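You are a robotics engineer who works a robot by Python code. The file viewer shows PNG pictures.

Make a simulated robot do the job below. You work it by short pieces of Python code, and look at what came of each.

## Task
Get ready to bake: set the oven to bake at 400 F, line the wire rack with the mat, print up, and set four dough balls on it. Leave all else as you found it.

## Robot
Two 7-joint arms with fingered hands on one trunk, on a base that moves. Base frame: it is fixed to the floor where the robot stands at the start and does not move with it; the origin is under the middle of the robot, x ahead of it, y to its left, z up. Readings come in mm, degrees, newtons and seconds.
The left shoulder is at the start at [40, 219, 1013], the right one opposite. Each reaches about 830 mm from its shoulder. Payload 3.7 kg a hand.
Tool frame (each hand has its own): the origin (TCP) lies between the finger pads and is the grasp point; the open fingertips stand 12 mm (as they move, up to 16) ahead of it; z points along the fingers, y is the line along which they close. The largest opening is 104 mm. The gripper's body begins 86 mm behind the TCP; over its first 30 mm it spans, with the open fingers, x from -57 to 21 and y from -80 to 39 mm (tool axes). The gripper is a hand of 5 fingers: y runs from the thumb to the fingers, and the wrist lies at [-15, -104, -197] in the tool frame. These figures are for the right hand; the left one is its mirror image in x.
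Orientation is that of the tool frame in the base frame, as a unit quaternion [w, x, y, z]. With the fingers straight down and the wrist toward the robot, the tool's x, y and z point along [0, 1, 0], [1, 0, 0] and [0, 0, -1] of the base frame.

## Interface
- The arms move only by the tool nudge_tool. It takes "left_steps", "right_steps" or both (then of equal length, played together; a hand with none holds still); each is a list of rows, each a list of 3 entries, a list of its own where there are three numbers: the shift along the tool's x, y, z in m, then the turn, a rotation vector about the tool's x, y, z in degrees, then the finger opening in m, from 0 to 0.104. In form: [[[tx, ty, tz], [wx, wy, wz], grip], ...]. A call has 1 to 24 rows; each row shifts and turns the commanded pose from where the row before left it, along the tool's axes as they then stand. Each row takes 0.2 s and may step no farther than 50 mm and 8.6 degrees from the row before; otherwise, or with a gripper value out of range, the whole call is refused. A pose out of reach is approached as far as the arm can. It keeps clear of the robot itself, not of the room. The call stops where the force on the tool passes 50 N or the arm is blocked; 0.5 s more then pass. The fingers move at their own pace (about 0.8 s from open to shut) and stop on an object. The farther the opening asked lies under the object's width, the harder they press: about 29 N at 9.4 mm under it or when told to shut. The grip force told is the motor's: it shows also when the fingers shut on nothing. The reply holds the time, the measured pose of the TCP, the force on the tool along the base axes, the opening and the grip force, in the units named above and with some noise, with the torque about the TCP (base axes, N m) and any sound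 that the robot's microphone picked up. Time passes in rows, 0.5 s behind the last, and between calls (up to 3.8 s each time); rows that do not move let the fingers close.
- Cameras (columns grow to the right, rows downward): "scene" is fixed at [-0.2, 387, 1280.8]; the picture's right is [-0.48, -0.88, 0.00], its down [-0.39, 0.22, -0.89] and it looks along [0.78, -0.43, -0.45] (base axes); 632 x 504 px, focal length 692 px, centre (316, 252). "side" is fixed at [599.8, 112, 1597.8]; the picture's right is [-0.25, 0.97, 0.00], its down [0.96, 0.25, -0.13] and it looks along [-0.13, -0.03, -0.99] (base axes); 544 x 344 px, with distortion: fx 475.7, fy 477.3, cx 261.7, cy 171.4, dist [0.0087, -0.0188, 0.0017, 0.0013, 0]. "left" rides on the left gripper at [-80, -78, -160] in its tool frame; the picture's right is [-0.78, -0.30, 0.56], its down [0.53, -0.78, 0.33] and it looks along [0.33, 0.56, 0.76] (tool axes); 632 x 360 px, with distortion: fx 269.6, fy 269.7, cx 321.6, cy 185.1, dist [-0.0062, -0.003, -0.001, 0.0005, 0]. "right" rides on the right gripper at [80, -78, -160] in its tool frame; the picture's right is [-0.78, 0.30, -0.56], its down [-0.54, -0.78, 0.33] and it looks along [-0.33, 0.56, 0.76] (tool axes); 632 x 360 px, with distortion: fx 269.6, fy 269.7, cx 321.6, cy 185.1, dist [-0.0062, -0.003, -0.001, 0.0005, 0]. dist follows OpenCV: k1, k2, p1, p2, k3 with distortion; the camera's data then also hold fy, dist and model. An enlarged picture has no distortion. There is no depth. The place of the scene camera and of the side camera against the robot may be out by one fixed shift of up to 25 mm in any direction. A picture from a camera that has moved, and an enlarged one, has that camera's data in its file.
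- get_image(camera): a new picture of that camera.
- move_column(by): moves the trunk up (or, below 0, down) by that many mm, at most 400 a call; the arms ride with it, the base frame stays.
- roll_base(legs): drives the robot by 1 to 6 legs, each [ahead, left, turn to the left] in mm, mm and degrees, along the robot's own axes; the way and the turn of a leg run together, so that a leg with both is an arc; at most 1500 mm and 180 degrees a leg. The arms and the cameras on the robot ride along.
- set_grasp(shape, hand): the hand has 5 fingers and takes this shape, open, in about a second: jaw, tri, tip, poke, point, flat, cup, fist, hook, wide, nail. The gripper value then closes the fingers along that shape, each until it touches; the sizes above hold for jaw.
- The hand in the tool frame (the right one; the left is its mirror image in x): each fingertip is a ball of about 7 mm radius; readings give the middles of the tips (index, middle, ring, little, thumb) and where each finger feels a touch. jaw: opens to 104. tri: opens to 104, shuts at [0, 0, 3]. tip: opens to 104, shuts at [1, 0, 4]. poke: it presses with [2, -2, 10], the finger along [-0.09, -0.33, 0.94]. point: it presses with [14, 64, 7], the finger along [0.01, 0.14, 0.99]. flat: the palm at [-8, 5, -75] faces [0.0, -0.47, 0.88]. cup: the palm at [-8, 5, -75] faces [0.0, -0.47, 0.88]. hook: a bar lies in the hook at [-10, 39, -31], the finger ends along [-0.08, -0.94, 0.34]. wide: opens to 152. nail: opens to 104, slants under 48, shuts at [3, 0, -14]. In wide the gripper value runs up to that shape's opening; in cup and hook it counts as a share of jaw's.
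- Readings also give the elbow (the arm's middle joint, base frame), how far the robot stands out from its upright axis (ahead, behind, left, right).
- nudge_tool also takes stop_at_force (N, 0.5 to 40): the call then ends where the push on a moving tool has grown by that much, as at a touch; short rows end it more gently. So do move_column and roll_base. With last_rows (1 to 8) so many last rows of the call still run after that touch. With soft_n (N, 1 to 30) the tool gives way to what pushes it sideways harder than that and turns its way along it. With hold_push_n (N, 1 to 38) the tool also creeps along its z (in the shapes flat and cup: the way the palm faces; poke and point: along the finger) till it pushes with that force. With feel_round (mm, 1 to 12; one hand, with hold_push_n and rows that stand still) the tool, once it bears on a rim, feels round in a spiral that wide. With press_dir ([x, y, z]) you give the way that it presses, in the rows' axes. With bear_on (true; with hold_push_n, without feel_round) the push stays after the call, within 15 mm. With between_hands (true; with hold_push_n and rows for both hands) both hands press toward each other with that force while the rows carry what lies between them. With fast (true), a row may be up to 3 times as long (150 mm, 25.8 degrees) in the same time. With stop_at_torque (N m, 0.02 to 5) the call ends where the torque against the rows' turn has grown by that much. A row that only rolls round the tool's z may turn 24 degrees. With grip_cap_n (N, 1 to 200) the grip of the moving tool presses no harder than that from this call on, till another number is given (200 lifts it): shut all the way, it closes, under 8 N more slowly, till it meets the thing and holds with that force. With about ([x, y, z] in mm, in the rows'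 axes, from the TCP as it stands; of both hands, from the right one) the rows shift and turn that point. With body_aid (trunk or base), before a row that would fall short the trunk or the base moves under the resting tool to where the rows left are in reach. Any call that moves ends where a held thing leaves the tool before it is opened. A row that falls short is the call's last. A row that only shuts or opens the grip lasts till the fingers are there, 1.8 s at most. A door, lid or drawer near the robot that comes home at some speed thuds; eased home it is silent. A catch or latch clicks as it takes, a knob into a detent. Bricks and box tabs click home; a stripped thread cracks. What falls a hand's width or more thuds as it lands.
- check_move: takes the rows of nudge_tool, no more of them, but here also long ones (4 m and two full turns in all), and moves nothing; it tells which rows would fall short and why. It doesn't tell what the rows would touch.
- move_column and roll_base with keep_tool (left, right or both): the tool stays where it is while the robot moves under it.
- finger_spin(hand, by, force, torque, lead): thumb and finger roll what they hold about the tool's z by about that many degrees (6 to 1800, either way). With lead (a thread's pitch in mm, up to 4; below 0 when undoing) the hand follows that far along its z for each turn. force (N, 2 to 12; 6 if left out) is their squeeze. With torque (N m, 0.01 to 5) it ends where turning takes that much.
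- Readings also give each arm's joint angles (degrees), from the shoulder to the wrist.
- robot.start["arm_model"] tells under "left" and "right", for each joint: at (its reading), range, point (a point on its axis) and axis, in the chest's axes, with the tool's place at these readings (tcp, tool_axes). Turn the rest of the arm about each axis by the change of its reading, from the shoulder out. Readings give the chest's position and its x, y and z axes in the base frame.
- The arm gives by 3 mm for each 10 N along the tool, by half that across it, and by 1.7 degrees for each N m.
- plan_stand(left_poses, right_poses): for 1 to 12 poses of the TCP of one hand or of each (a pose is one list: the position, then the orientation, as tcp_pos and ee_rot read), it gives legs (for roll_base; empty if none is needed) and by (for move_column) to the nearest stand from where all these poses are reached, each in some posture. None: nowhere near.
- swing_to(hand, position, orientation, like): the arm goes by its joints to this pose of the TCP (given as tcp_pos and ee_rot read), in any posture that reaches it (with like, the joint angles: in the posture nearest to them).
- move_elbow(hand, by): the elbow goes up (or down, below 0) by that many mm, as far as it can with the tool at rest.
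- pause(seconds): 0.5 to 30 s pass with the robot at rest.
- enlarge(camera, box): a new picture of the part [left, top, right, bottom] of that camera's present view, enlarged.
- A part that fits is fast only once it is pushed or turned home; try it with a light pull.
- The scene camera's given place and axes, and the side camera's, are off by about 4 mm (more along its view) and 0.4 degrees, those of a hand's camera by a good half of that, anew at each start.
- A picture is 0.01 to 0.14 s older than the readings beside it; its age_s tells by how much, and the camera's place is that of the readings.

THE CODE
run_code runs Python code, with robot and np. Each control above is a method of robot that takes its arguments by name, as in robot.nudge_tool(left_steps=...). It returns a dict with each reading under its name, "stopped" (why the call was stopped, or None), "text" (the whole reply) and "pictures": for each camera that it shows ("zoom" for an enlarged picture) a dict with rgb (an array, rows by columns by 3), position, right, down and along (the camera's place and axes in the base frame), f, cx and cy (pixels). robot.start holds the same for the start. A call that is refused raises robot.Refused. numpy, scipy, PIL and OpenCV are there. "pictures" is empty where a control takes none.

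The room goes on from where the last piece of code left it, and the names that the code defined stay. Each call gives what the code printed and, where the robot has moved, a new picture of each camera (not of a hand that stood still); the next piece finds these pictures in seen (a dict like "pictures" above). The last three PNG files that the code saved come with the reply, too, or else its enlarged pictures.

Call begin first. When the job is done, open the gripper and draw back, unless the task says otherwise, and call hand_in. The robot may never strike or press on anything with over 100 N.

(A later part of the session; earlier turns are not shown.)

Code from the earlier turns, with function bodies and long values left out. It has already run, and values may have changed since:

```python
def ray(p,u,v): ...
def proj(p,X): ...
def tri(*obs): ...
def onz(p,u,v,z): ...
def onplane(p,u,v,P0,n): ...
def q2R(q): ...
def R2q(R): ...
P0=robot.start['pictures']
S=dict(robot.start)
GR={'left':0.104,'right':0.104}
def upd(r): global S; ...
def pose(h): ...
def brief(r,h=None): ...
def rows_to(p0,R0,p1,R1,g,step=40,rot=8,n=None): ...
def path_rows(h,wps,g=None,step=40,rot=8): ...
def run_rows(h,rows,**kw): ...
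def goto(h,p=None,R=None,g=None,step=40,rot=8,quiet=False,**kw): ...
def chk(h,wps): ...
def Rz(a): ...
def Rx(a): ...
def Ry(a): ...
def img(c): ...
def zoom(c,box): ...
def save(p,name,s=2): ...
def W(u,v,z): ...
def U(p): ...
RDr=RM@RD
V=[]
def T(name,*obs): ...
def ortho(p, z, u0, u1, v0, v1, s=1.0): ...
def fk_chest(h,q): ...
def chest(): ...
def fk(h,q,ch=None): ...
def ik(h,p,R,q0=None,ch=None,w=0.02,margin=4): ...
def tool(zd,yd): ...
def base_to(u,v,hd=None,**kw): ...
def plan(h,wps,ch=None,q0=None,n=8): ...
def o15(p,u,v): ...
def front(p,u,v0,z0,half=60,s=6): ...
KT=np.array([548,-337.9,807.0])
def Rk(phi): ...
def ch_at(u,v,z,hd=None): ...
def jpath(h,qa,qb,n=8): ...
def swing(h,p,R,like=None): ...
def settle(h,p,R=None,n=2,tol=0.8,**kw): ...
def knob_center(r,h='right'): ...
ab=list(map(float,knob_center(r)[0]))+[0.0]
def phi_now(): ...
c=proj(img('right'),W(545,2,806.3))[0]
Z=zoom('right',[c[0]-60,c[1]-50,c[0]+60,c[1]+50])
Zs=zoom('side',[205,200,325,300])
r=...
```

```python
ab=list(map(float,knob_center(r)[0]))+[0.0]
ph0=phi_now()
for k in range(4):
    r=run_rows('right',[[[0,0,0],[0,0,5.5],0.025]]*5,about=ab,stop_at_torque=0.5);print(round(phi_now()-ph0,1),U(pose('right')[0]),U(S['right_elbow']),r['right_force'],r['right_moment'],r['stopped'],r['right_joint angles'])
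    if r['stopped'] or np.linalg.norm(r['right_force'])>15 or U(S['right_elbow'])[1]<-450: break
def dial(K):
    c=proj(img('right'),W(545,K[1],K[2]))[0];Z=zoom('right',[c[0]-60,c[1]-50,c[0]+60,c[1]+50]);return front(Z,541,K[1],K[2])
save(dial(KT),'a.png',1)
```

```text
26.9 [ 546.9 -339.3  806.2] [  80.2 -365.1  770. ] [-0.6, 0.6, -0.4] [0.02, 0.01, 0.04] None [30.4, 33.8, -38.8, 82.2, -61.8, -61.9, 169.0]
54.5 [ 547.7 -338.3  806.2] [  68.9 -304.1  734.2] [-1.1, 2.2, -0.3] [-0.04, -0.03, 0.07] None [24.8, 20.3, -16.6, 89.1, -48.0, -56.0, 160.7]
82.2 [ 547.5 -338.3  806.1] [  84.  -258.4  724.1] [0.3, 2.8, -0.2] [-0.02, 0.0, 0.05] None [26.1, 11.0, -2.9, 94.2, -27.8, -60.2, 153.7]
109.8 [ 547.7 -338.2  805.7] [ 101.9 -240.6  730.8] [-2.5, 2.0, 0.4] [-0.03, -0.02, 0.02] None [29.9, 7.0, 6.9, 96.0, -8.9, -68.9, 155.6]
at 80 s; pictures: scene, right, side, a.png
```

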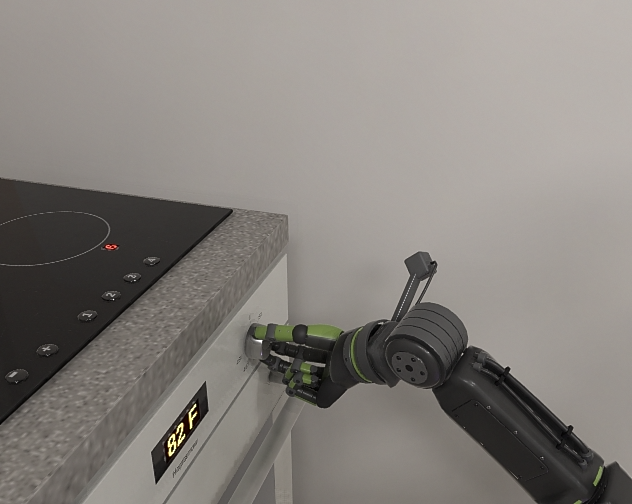

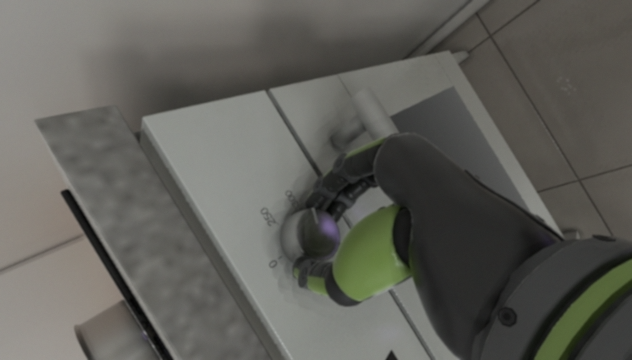

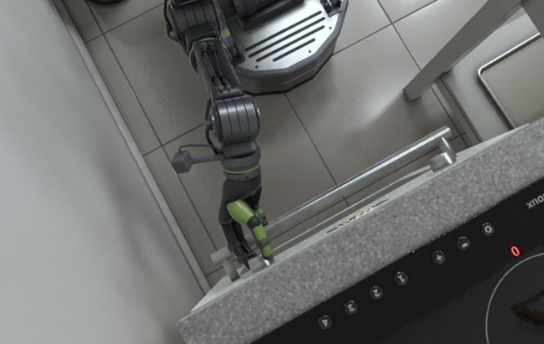

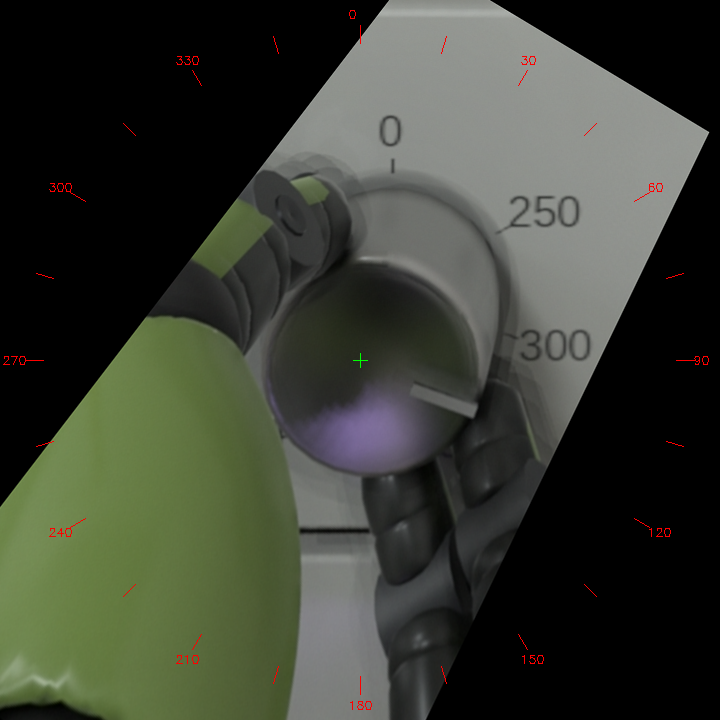

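```python
r=run_rows('right',[[[0,0,0],[0,0,0],0.062]]*2)
r=goto('right',W(520,-338.5,806.3),step=15,quiet=True)
r=goto('right',W(520,-338.5,806.3),Rk(45),rot=8);print(U(S['right_elbow']))
r=goto('right',W(547,-338.5,806.3),Rk(45),step=10,stop_at_force=5);print(U(pose('right')[0]),U(S['right_elbow']))
assert not r['stopped']
r=run_rows('right',[[[0,0,0],[0,0,0],0.025]]*3,grip_cap_n=15);brief(r,'right');print(knob_center(r))
save(dial(KT),'b.png',1)
ab=list(map(float,knob_center(r)[0]))+[0.0]
ph0=phi_now()
for k in range(4):
    r=run_rows('right',[[[0,0,0],[0,0,5.0],0.025]]*5,about=ab,stop_at_torque=0.5);print(round(phi_now()-ph0,1),U(pose('right')[0]),U(S['right_elbow']),r['right_force'],r['right_moment'],r['stopped'],r['right_joint angles'])
    if r['stopped'] or np.linalg.norm(r['right_force'])>15 or U(S['right_elbow'])[1]<-450: break
save(dial(KT),'a.png',1)
```

```text
t=86.1 stopped=None
 right: p=[610.8, 106.6, 806.0] q=[0.014, 0.512, 0.489, 0.706] F=[-0.3, -0.3, 0.1] M=[0.0, 0.0, 0.02] gap=61.4 gf=0.0 el=[265.7, -225.2, 734.0] j=[18.8, 29.0, -23.0, 83.3, -89.4, -49.6, 163.2]
  right joints allow a turn about the tool's z of: [270.0, -290.0]
[  40.7 -345.9  734. ]
t=87.6 stopped=None
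 right: p=[632.0, 124.1, 804.4] q=[0.012, 0.509, 0.492, 0.706] F=[0.0, -0.2, -0.5] M=[-0.01, -0.01, -0.01] gap=61.4 gf=0.1 el=[277.3, -205.2, 740.9] j=[24.0, 27.6, -24.7, 76.1, -91.4, -48.3, 166.7]
  right joints allow a turn about the tool's z of: [270.0, -290.0]
[ 546.9 -340.3  804.4] [  62.9 -339.2  740.9]
t=89.3 stopped=None
 right: p=[632.3, 125.0, 805.0] q=[0.012, 0.51, 0.491, 0.707] F=[-0.6, -2.0, -1.0] M=[0.02, -0.02, -0.02] gap=32.6 gf=14.7 el=[277.3, -205.2, 740.9] j=[24.0, 27.5, -24.7, 76.1, -91.4, -48.4, 166.7]
  left_mean force: [-0.19, -0.07, 0.08]
  right_mean force: [0.04, -0.55, 0.02]
  right_touch: [[7.3, 17.9, 4.0], [-6.0, 16.9, 3.8], None, None, [0.6, -19.7, 2.9]]
  right joints allow a turn about the tool's z of: [270.0, -290.0]
(array([ 1.9998115 , -0.55249301]), np.float64(19.19860662336168))
25.0 [ 547.3 -338.8  805. ] [  62.  -303.1  726.2] [-0.2, -1.7, 0.8] [0.01, -0.02, 0.0] None [22.5, 20.2, -16.3, 83.0, -72.2, -47.3, 161.2]
49.8 [ 547.  -338.1  804.3] [  69.9 -276.3  717.6] [-1.4, -2.2, 0.7] [-0.02, -0.01, 0.0] None [23.3, 14.5, -9.9, 89.1, -50.8, -51.2, 155.7]
75.0 [ 546.7 -337.   804.2] [  84.9 -255.7  719.8] [-0.5, -2.1, -0.1] [0.01, 0.0, -0.02] None [25.6, 10.0, -2.8, 93.8, -30.5, -58.5, 153.0]
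99.6 [ 546.1 -335.9  804.6] [ 100.4 -235.   726.9] [-1.9, -3.4, -0.6] [0.0, -0.03, -0.02] None [29.1, 6.3, 5.6, 96.0, -13.3, -67.0, 154.0]
at 95 s; pictures: scene, right, side, b.png, a.png
```

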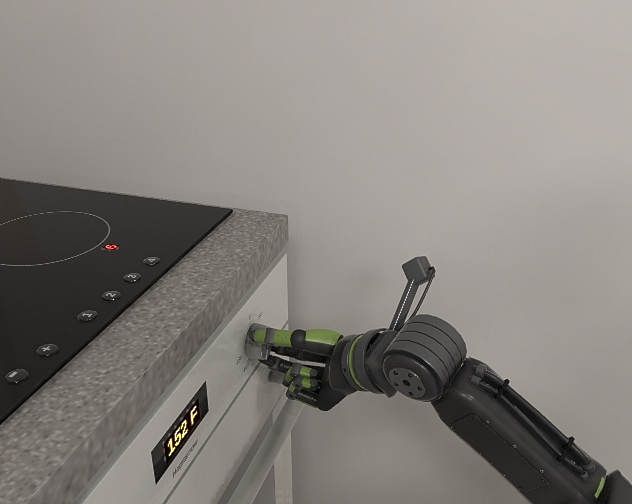

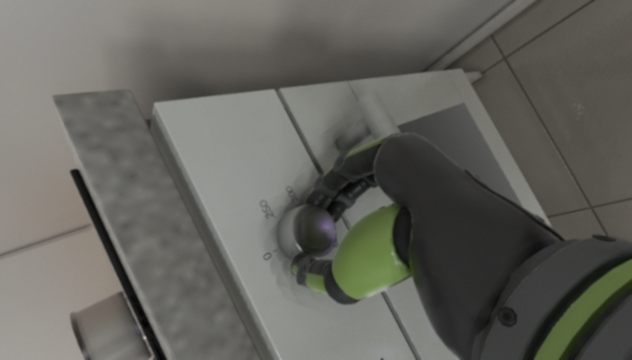

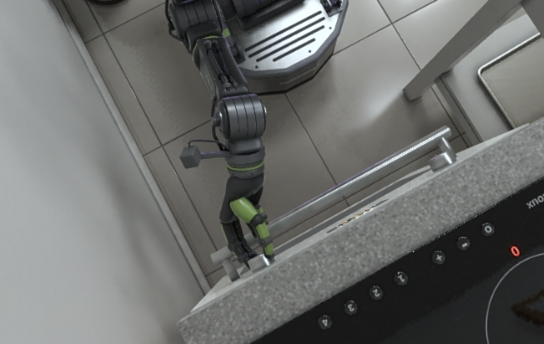

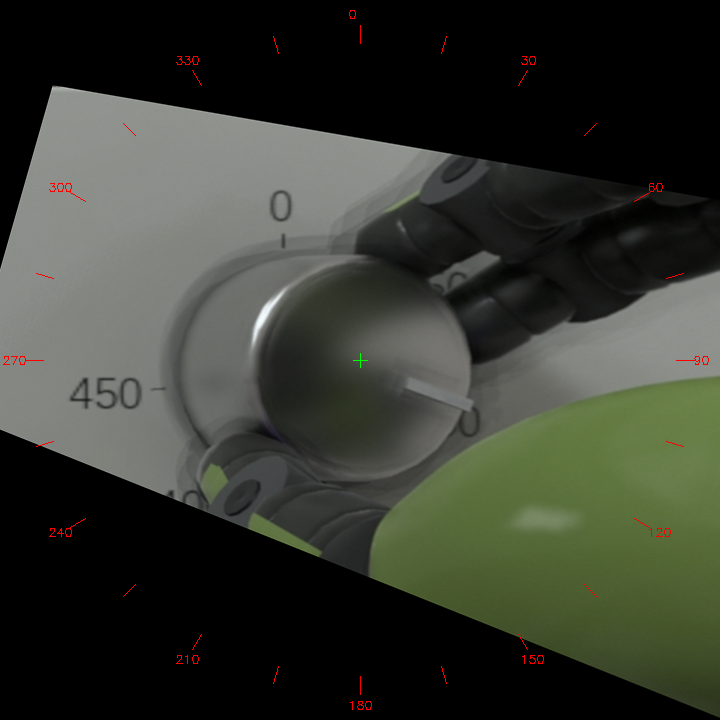

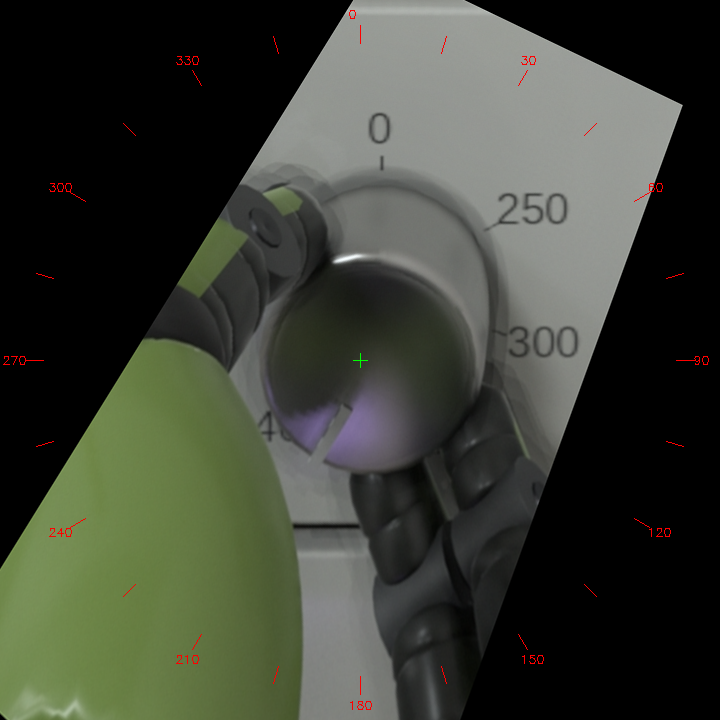

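```python
r=run_rows('right',[[[0,0,0],[0,0,0],0.062]]*2)
r=goto('right',W(480,-338.5,806.3),step=15,quiet=True)
r=goto('right',W(450,-330,806.3),Rk(45),rot=8);print(U(S['right_elbow']))
c=proj(img('right'),W(545,KT[1],KT[2]))[0];Z=zoom('right',[c[0]-45,c[1]-40,c[0]+45,c[1]+40])
save(front(Z,541,KT[1],KT[2],half=45,s=10),'a.png',1)
ZS=zoom('scene',[210,295,310,385]);save(ZS,'c.png',1.5)
```

```text
t=101.5 stopped=None
 right: p=[555.6, 64.1, 806.3] q=[0.01, 0.507, 0.49, 0.709] F=[0.6, 0.0, -0.6] M=[-0.01, 0.01, -0.02] gap=62.2 gf=0.1 el=[213.9, -275.2, 714.2] j=[4.4, 28.7, -15.3, 98.8, -91.2, -48.4, 159.2]
  right joints allow a turn about the tool's z of: [200.0, -150.0]
[ -31.2 -347.1  714.2]
at 101 s; pictures: scene, right, side, a.png, c.png
```

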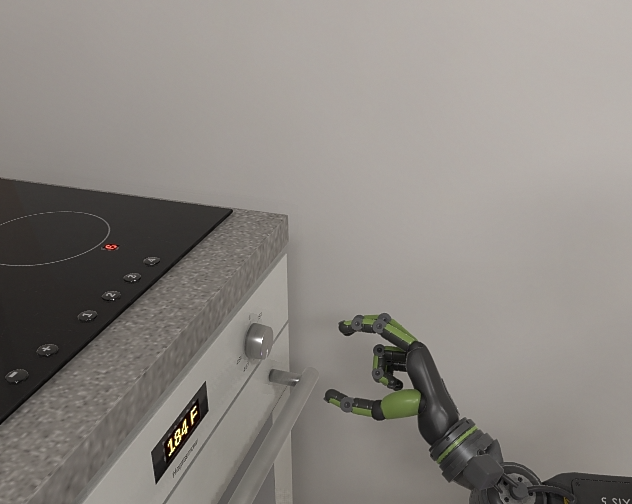

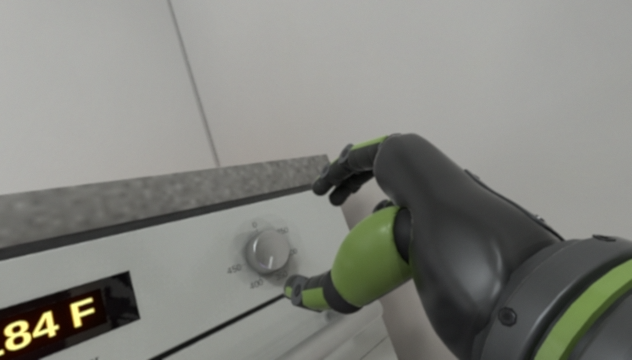

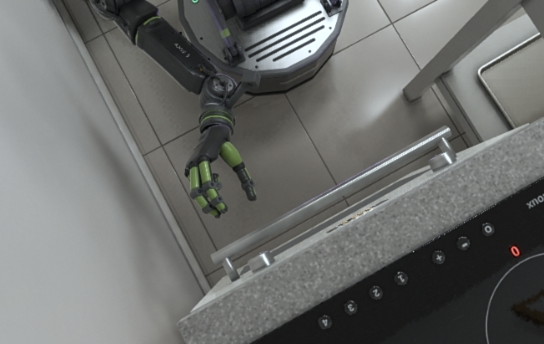

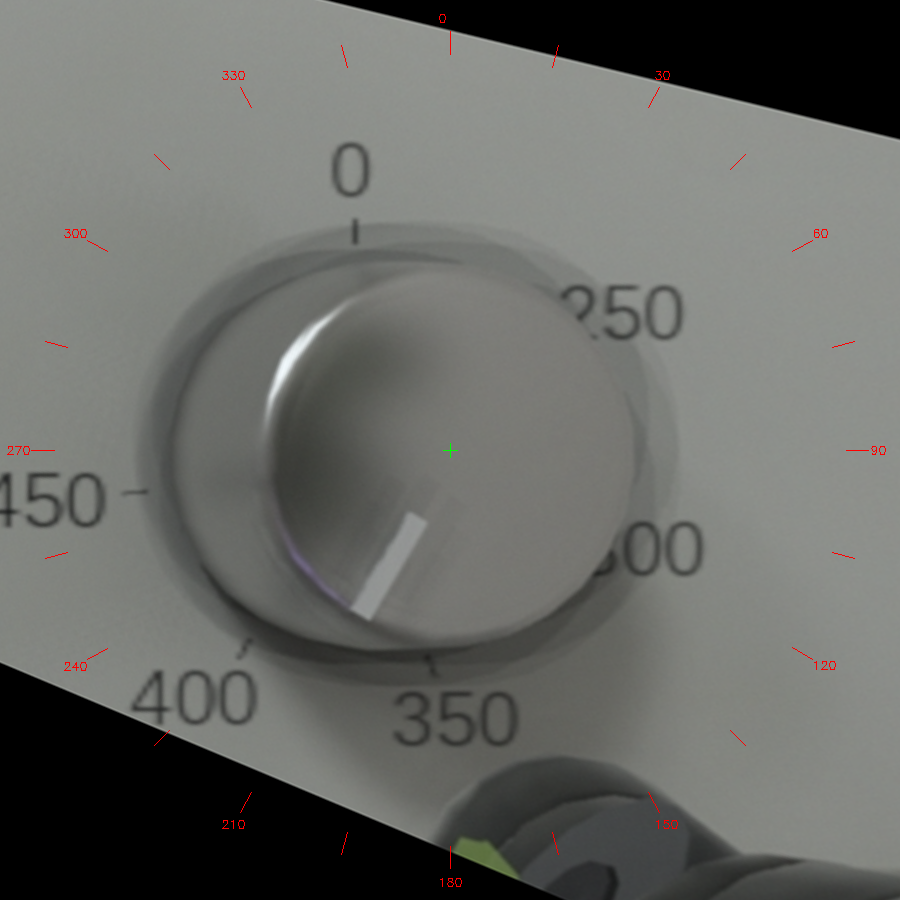

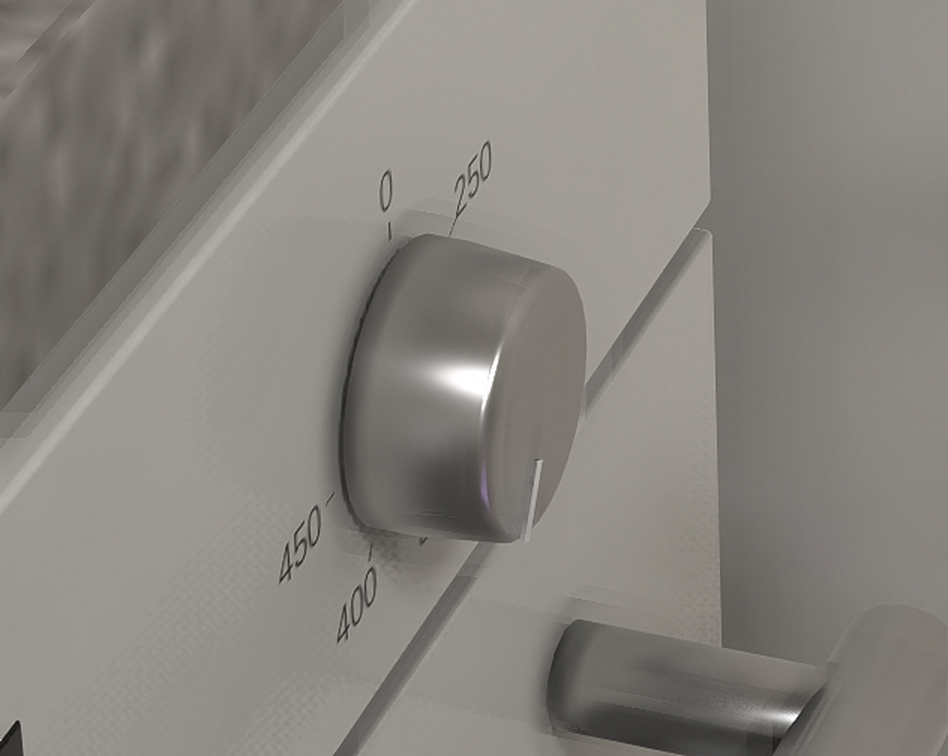

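```python
r=base_to(-160,200);print(U(pose('right')[0]),U(S['right_elbow']))
print(chk('right',[(W(280,-60,1050),RDr)]).split('\n')[0])
plan('right',[(W(280,-60,1050),RDr)])
```

```text
base [-164.1  204.6    0. ] 42.6 None
[ 397.6 -147.4  807.5] [ -82.4 -160.7  710.4]
every row is in reach
 q [ 100.   53.  -50.  107.   79. -111.   46.] err 0.0 max 0.0 elbow [  72.7 -258.7 1042.8] wrist [ 175.5  -74.9 1247.3]
at 103 s; pictures: scene, right, left, side
```

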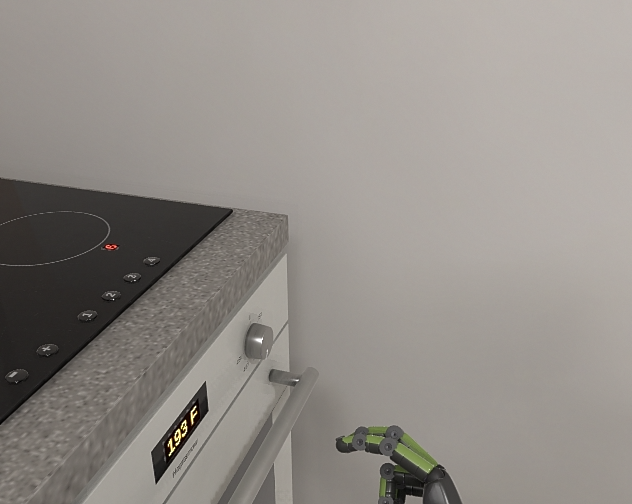

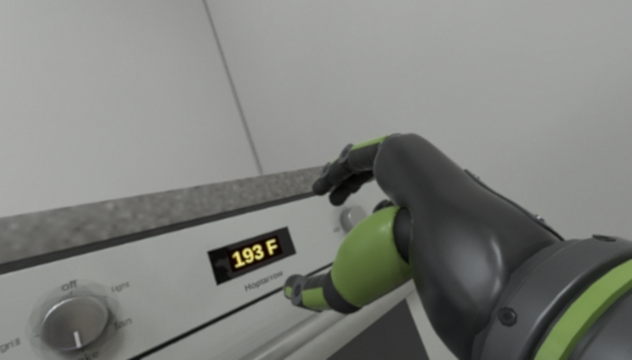

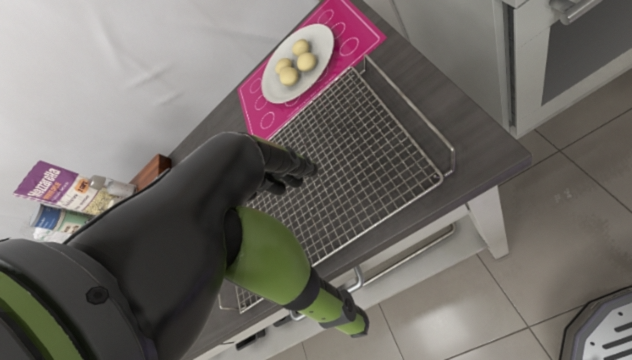

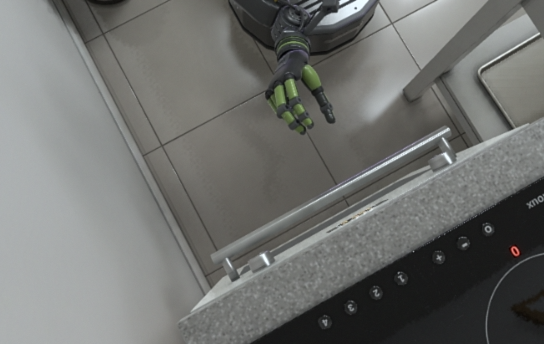

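```python
r=goto('right',W(280,-20,1050),RDr);print(U(S['right_elbow']))
r=upd(robot.set_grasp(shape='jaw',hand='right'));GR['right']=0.104
r=goto('left',W(280,430,1050),RDr)
r=upd(robot.move_column(by=80))
r=base_to(-130,560);brief(r);print(r['stands out'],U(r['chest position']))
VL=img('left');VR=img('right');save(VL,'a.png');save(VR,'b.png')
```

```text
t=106.7 stopped=None
 right: p=[217.6, 175.0, 1050.3] q=[0.003, 0.396, 0.918, -0.001] F=[-0.2, 0.0, 0.7] M=[-0.01, 0.0, 0.0] gap=62.2 gf=0.0 el=[234.9, -98.4, 1043.2] j=[98.4, 45.6, -46.9, 108.1, 76.6, -115.8, 51.3]
  right joints allow a turn about the tool's z of: [110.0, -120.0]
[ 104.7 -232.2 1043.2]
t=108.6 stopped=None
 left: p=[-88.8, 504.8, 1049.4] q=[0.003, 0.399, 0.917, 0.001] F=[-0.3, 0.5, 0.0] M=[0.0, -0.03, -0.01] gap=103.7 gf=0.2 el=[-451.8, 490.6, 1159.5] j=[145.0, 53.3, -108.5, 108.5, 98.9, -82.8, 53.1]
  left joints allow a turn about the tool's z of: [130.0, -110.0]
base [-131.7  555.1    0. ] 42.9 None
t=113.0 stopped=None
 left: p=[-307.1, 786.4, 1128.3] q=[0.001, 0.399, 0.917, -0.002] F=[0.0, 0.8, -0.4] M=[-0.03, -0.02, 0.01] gap=103.7 gf=0.0 el=[-669.9, 767.0, 1236.5] j=[145.3, 53.0, -108.7, 108.2, 99.2, -82.9, 53.0]
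 right: p=[-0.9, 458.3, 1129.9] q=[0.0, 0.396, 0.918, 0.0] F=[0.3, 1.0, 0.3] M=[-0.02, 0.0, 0.02] gap=102.9 gf=0.0 el=[19.8, 181.7, 1123.6] j=[99.3, 46.1, -47.9, 107.9, 77.3, -115.0, 51.6]
[518.0, 394.0, 535.0, 515.0] [-128.2  558.2 1071.8]
at 113 s; pictures: scene, right, left, side, a.png, b.png
```

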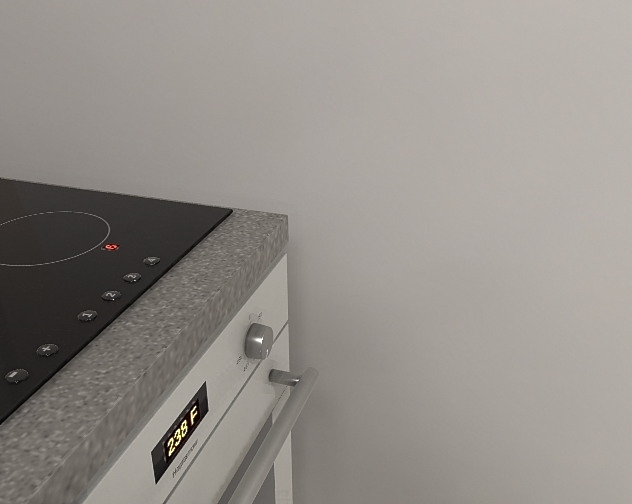

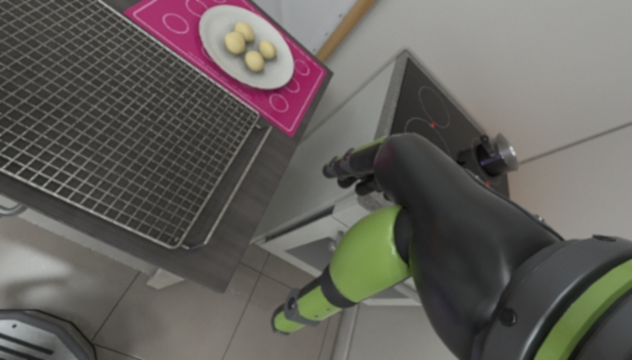

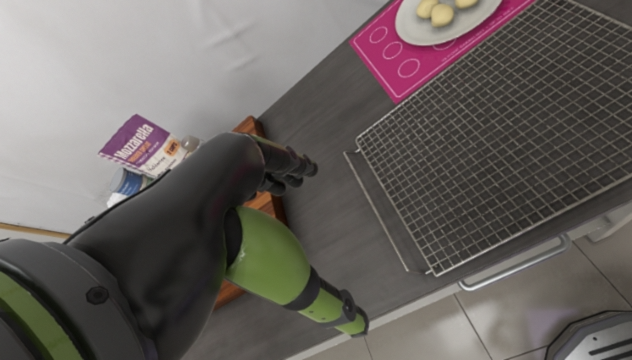

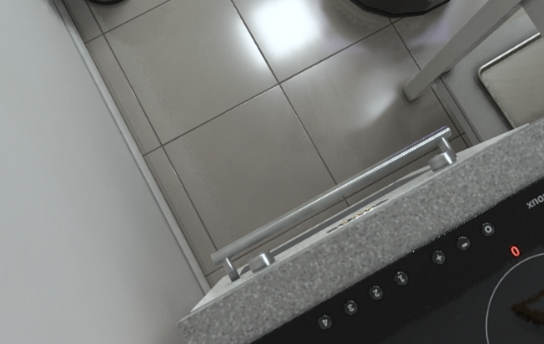

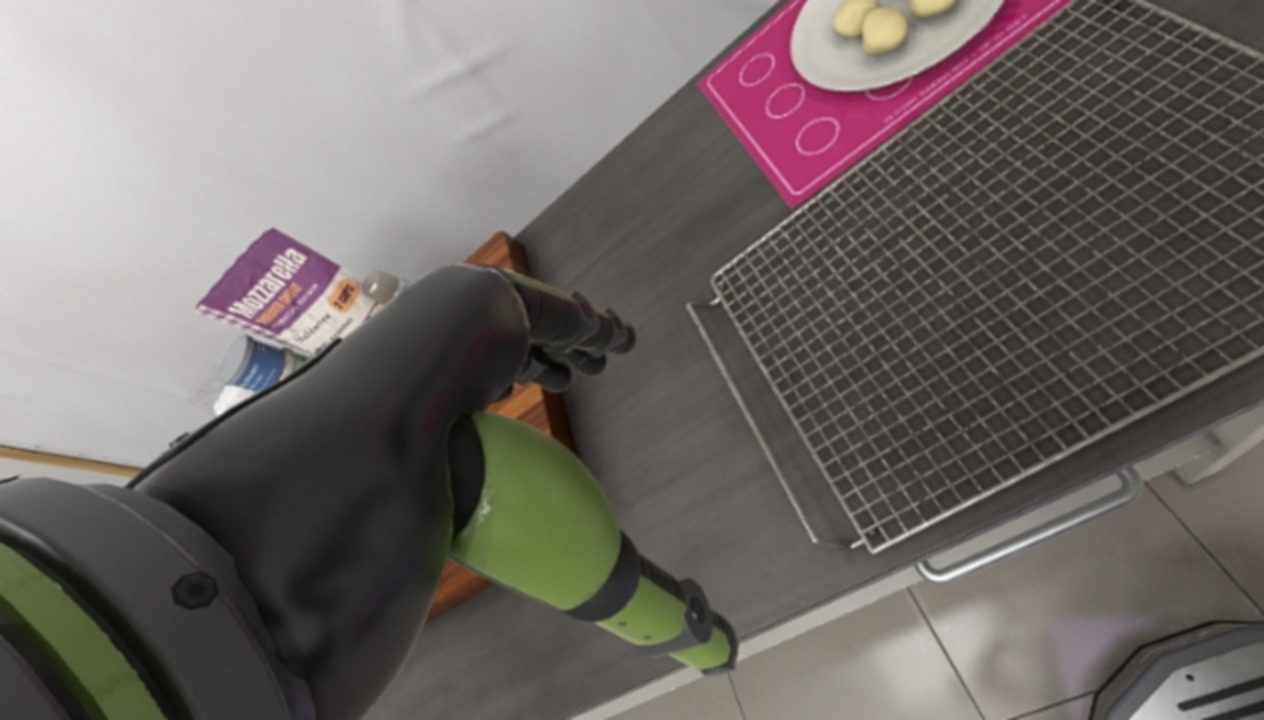

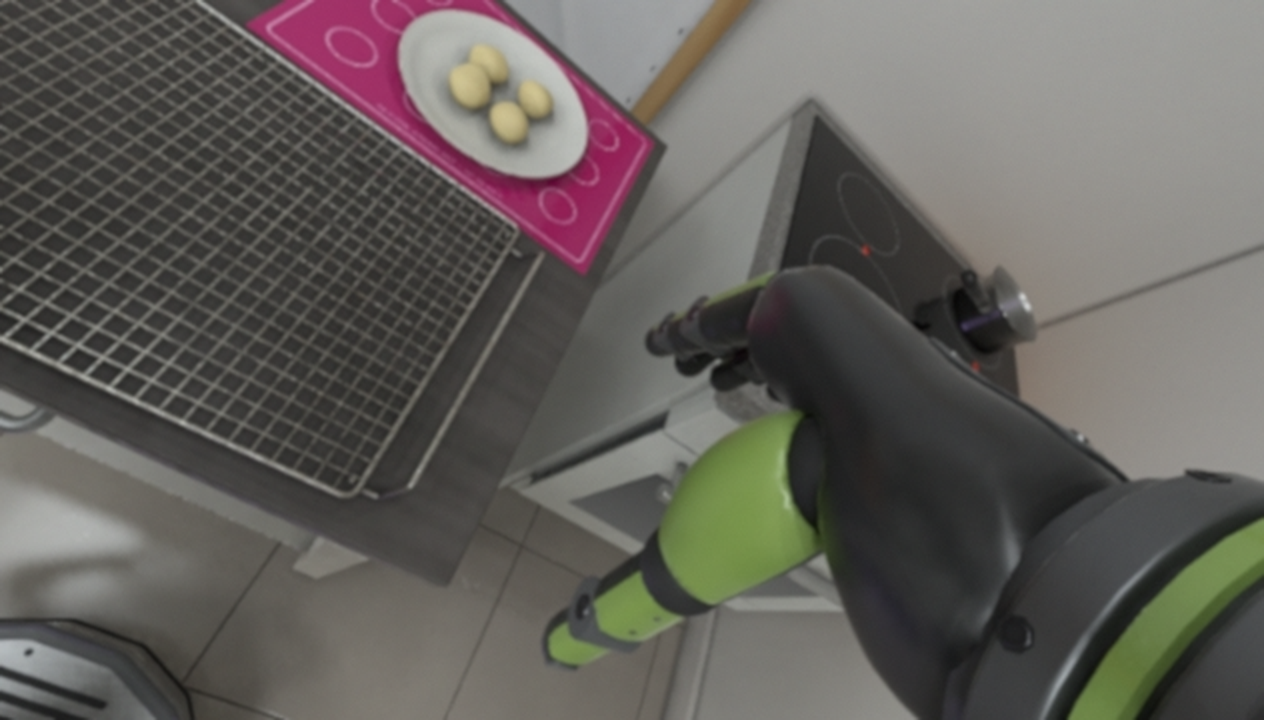

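```python
for z in(0,100,200,300): print(z,[np.round(np.linalg.norm(onz(P0['side'],x,y,z)[:2])) for x,y in((270,125),(322,110),(235,113),(360,35),(188,25))])
for z in(740,770,800): print('handle',z,U(onz(VL,467,289,z)),U(onz(VL,566,248,z)))
T('handle r',(VL,566,248),(VR,12,214))
T('mat near left',(VL,396,103),(V[1],337,211.5))
T('mat far left',(VL,349,42),(V[1],306,134.5))
T('mat near right',(VR,292.5,137.5),(V[1],490.5,113.5))
T('mat far right',(VR,327.5,72),(V[1],419.5,46.3))
T('table near right',(VR,223,293),(seen['left'],1,1)) if 0 else None
print(U(onz(VR,223,293,863)))
save(ortho(VL,864,200,950,250,1150,1.2),'a.png',1)
save(ortho(VR,864,200,950,250,1150,1.2),'b.png',1)
```

```text
0 [np.float64(235.0), np.float64(245.0), np.float64(235.0), np.float64(316.0), np.float64(330.0)]
100 [np.float64(258.0), np.float64(257.0), np.float64(254.0), np.float64(285.0), np.float64(299.0)]
200 [np.float64(282.0), np.float64(273.0), np.float64(274.0), np.float64(259.0), np.float64(274.0)]
300 [np.float64(305.0), np.float64(290.0), np.float64(295.0), np.float64(241.0), np.float64(256.0)]
handle 740 [277.8 758.2 740. ] [275.8 601.  740. ]
handle 770 [275.5 755.2 770. ] [273.5 606.6 770. ]
handle 800 [273.1 752.2 800. ] [271.3 612.3 800. ]
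handle r [276.1 604.  756.4] [1.5, 1.5]
mat near left [603.4 680.5 866.7] [0.3, 0.3]
mat far left [865.1 683.8 858.8] [1.1, 1.1]
mat near right [614.8 328.5 848.9] [0.5, 0.5]
mat far right [879.1 329.2 844.6] [0.5, 0.5]
[286.6 313.8 863. ]
at 113 s; pictures: a.png, b.png
```

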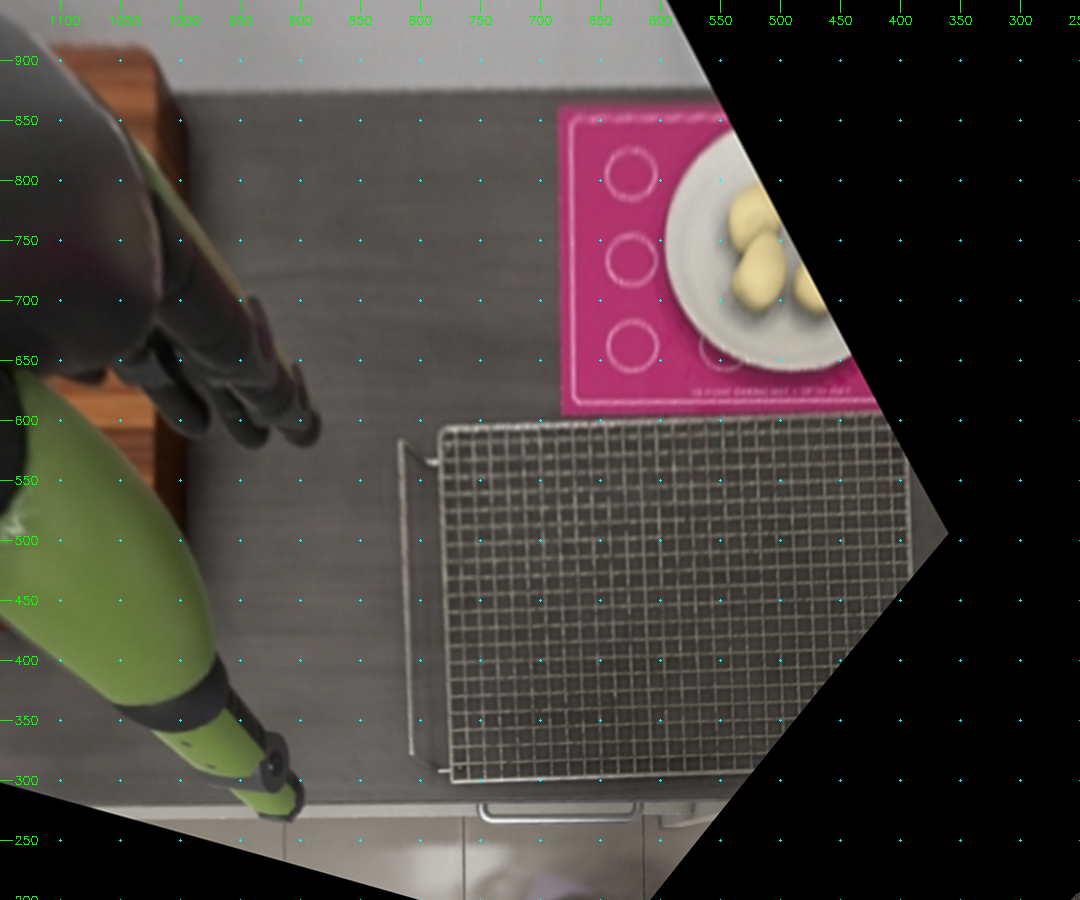

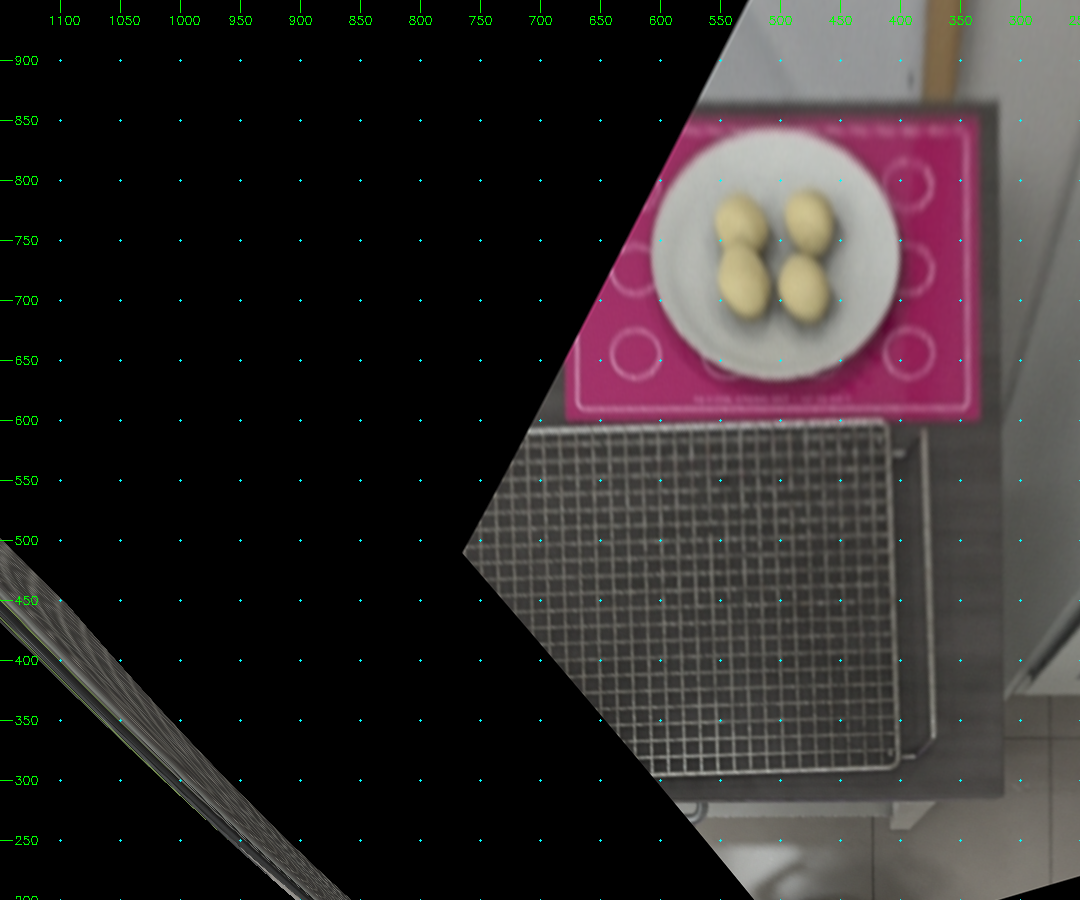

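```python
r=base_to(-60,650)
r=base_to(30,650,stop_at_force=15);brief(r);print(r['stands out'],U(r['chest position']))
VL=img('left');VR=img('right');save(VL,'a.png');save(VR,'b.png')
```

```text
base [-58.1 654.7   0. ] 42.9 None
base [ 27.3 646.2   0. ] 43.2 None
t=117.1 stopped=None
 left: p=[-251.0, 959.6, 1129.3] q=[0.001, 0.4, 0.917, 0.0] F=[0.0, -0.5, -0.6] M=[0.02, 0.01, 0.01] gap=103.7 gf=0.0 el=[-616.4, 943.4, 1237.6] j=[145.5, 53.1, -108.6, 108.4, 99.2, -83.0, 53.1]
 right: p=[55.5, 631.0, 1129.9] q=[0.0, 0.396, 0.918, 0.0] F=[0.0, -0.1, 0.7] M=[0.01, 0.01, -0.02] gap=102.9 gf=0.0 el=[71.2, 355.5, 1122.7] j=[99.3, 46.1, -47.8, 108.0, 77.4, -115.1, 51.7]
[518.0, 394.0, 534.0, 516.0] [  31.2  647.5 1072.8]
at 117 s; pictures: scene, right, left, side, a.png, b.png
```

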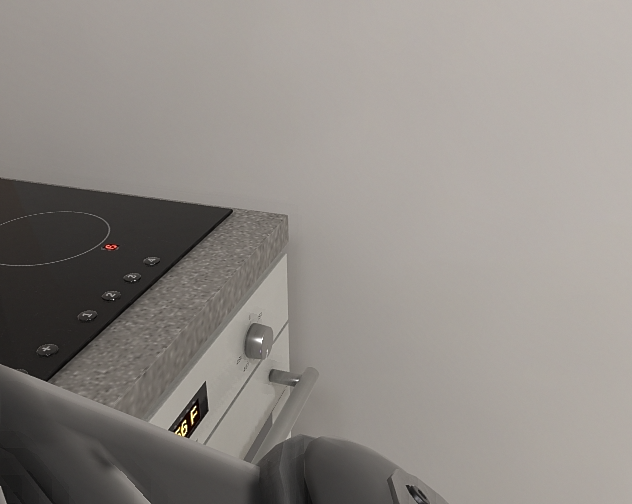

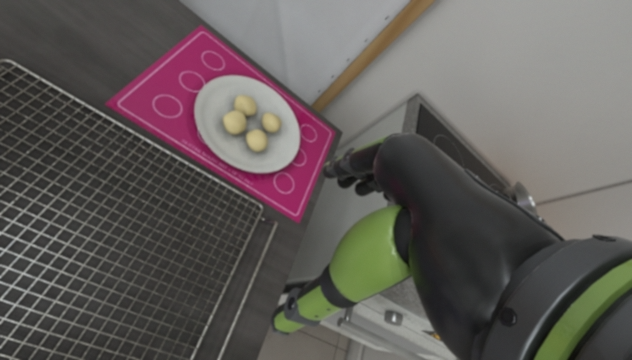

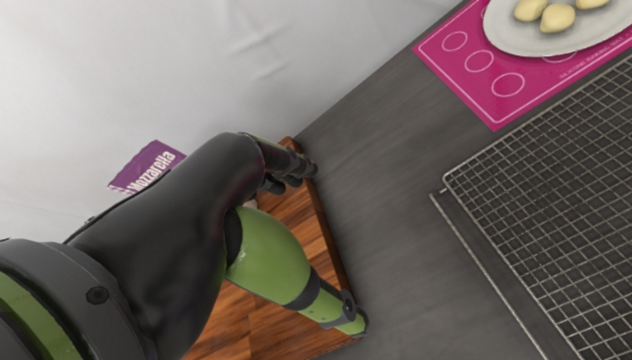

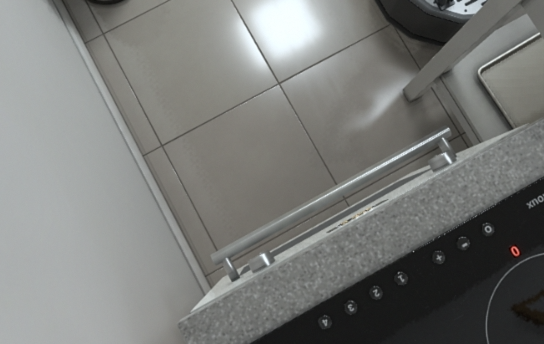

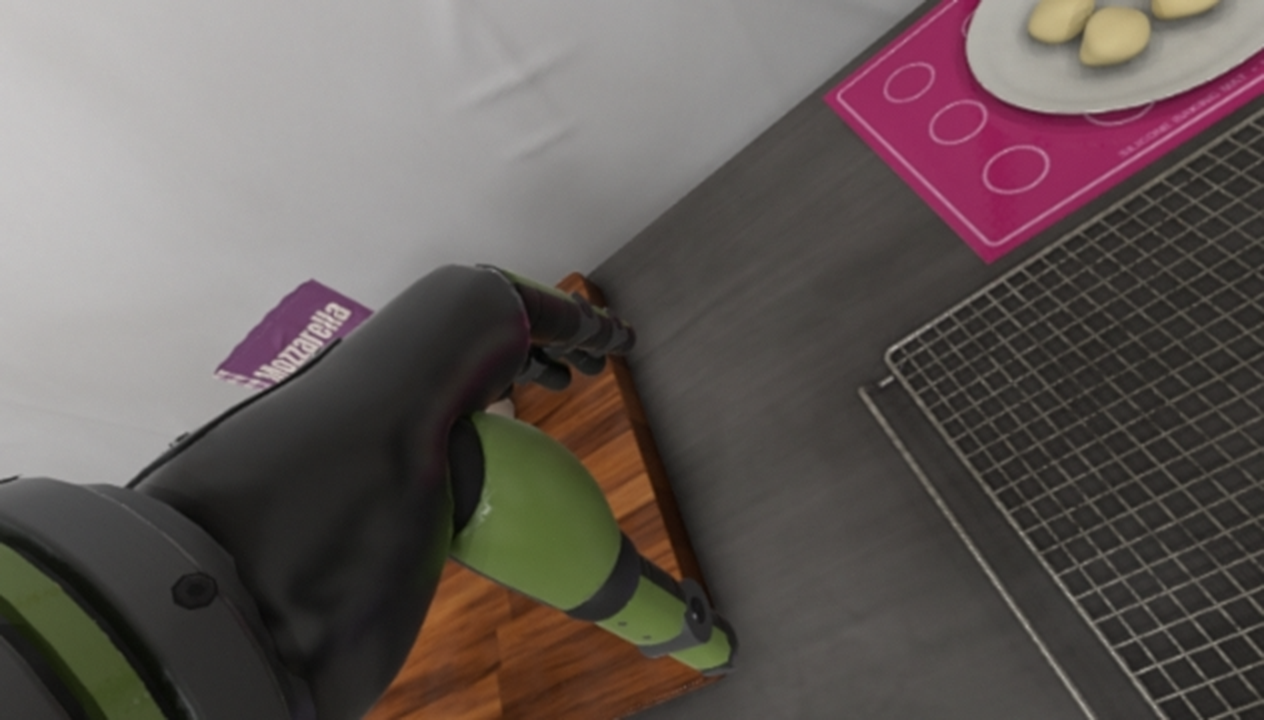

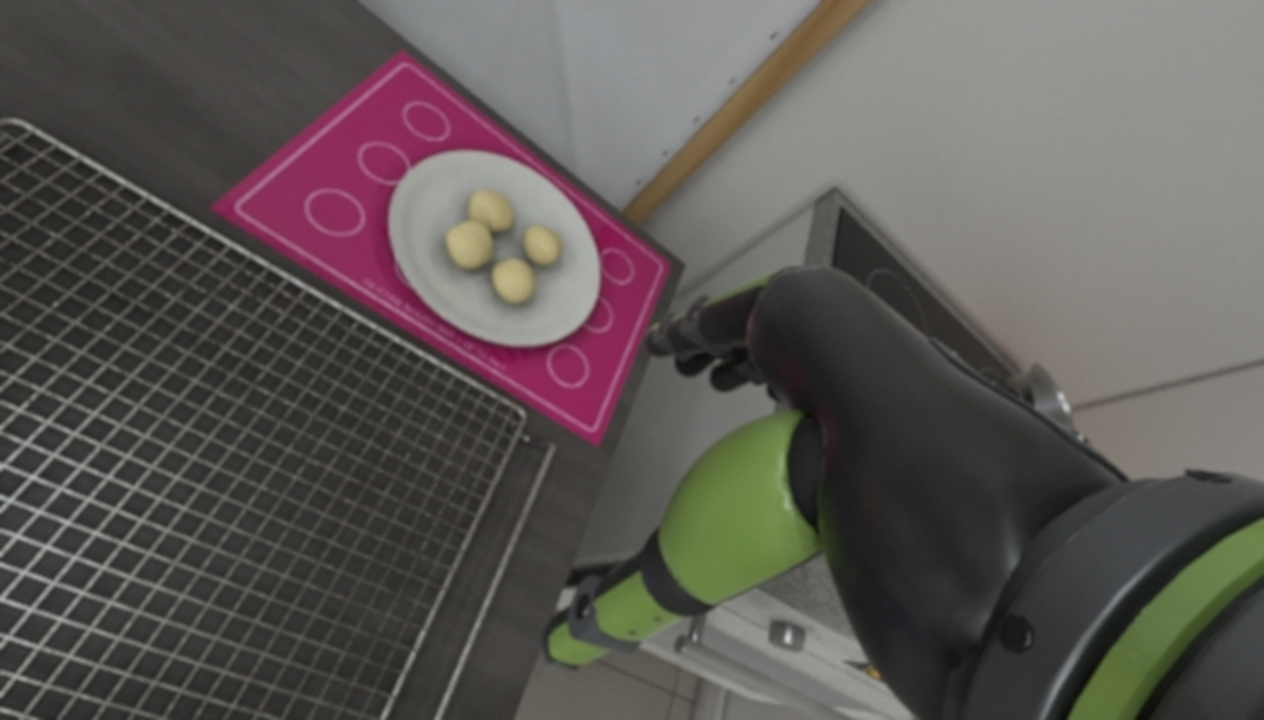

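```python
CAL={'left':[V[1],V[2],VL],'right':[VR]}
for h in('left','right'):
    r=upd(robot.set_grasp(shape='tip',hand=h));GR[h]=0.104;print(h,r[h+'_fingertips'],r[h+'_finger_gap'])
def tips(h):
    p,R=pose(h);return np.array([U(p+R@np.array(t)) for t in S[h+'_fingertips']])
r=goto('left',W(600,760,1020),RDr);CAL['left'].append(img('left'))
r=goto('left',W(700,800,930),RDr);CAL['left'].append(img('left'))
r=goto('left',W(700,800,890),RDr)
r=goto('left',W(700,800,860),RDr,step=2,stop_at_force=3);print(tips('left'))
r=goto('left',W(700,800,930),RDr,quiet=True)
```

```text
left [[-1.1, 58.0, 3.0], [8.5, -3.6, -41.8], [25.4, -8.1, -49.9], [36.5, -8.8, -55.9], [0.4, -58.8, 2.1]] 103.4
right [[1.2, 57.9, 3.2], [-9.9, -3.3, -41.8], [-25.3, -7.2, -51.7], [-36.3, -9.8, -56.6], [0.4, -60.1, 1.7]] 98.5
t=121.4 stopped=None
 left: p=[-81.9, 965.5, 1018.9] q=[0.001, 0.4, 0.916, 0.001] F=[-0.8, 0.6, -0.2] M=[-0.02, 0.0, 0.01] gap=104.1 gf=0.1 el=[-459.5, 946.0, 1224.7] j=[124.3, 29.5, -112.4, 91.2, 86.8, -66.3, 63.0]
  left joints allow a turn about the tool's z of: [110.0, -100.0]
t=122.7 stopped=None
 left: p=[-31.9, 1063.7, 927.6] q=[0.0, 0.395, 0.919, -0.003] F=[-0.4, -0.4, -0.7] M=[0.02, 0.02, 0.04] gap=104.1 gf=0.1 el=[-407.3, 957.7, 1160.3] j=[108.9, 23.7, -115.1, 66.8, 85.9, -54.4, 48.6]
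  left joints allow a turn about the tool's z of: [60.0, -70.0]
t=123.4 stopped=None
 left: p=[-34.7, 1061.3, 890.5] q=[0.0, 0.399, 0.917, 0.001] F=[0.3, 0.1, -0.7] M=[0.01, 0.03, -0.01] gap=104.1 gf=0.1 el=[-406.5, 961.6, 1146.8] j=[105.9, 24.7, -116.3, 69.5, 81.1, -50.9, 52.6]
  left joints allow a turn about the tool's z of: [70.0, -70.0]
t=127.0 stopped=stopped in row 15 (left hand): the force on the tool changed by as much as was asked; the commanded pose now lies on the row's line, as far along as the tool got
 left: p=[-33.8, 1064.0, 868.7] q=[-0.001, 0.399, 0.917, 0.001] F=[0.2, 0.8, 1.9] M=[-0.06, 0.03, 0.01] gap=104.2 gf=0.0 el=[-405.5, 962.1, 1137.7] j=[104.3, 24.1, -118.1, 68.9, 80.4, -48.5, 53.8]
  left_touch: [[-0.5, 59.1, 8.9], None, None, None, [-0.4, -59.7, 7.8]]
  left joints allow a turn about the tool's z of: [70.0, -70.0]
  stopped in row 15 (left hand): the force on the tool changed by as much as was asked; the commanded pose now lies on the row's line, as far along as the tool got
[[759.9 801.  867.2]
 [697.1 810.4 915.1]
 [693.9 826.3 924.4]
 [692.7 837.3 930.5]
 [641.3 801.1 867. ]]
at 128 s; pictures: scene, right, left, side
```

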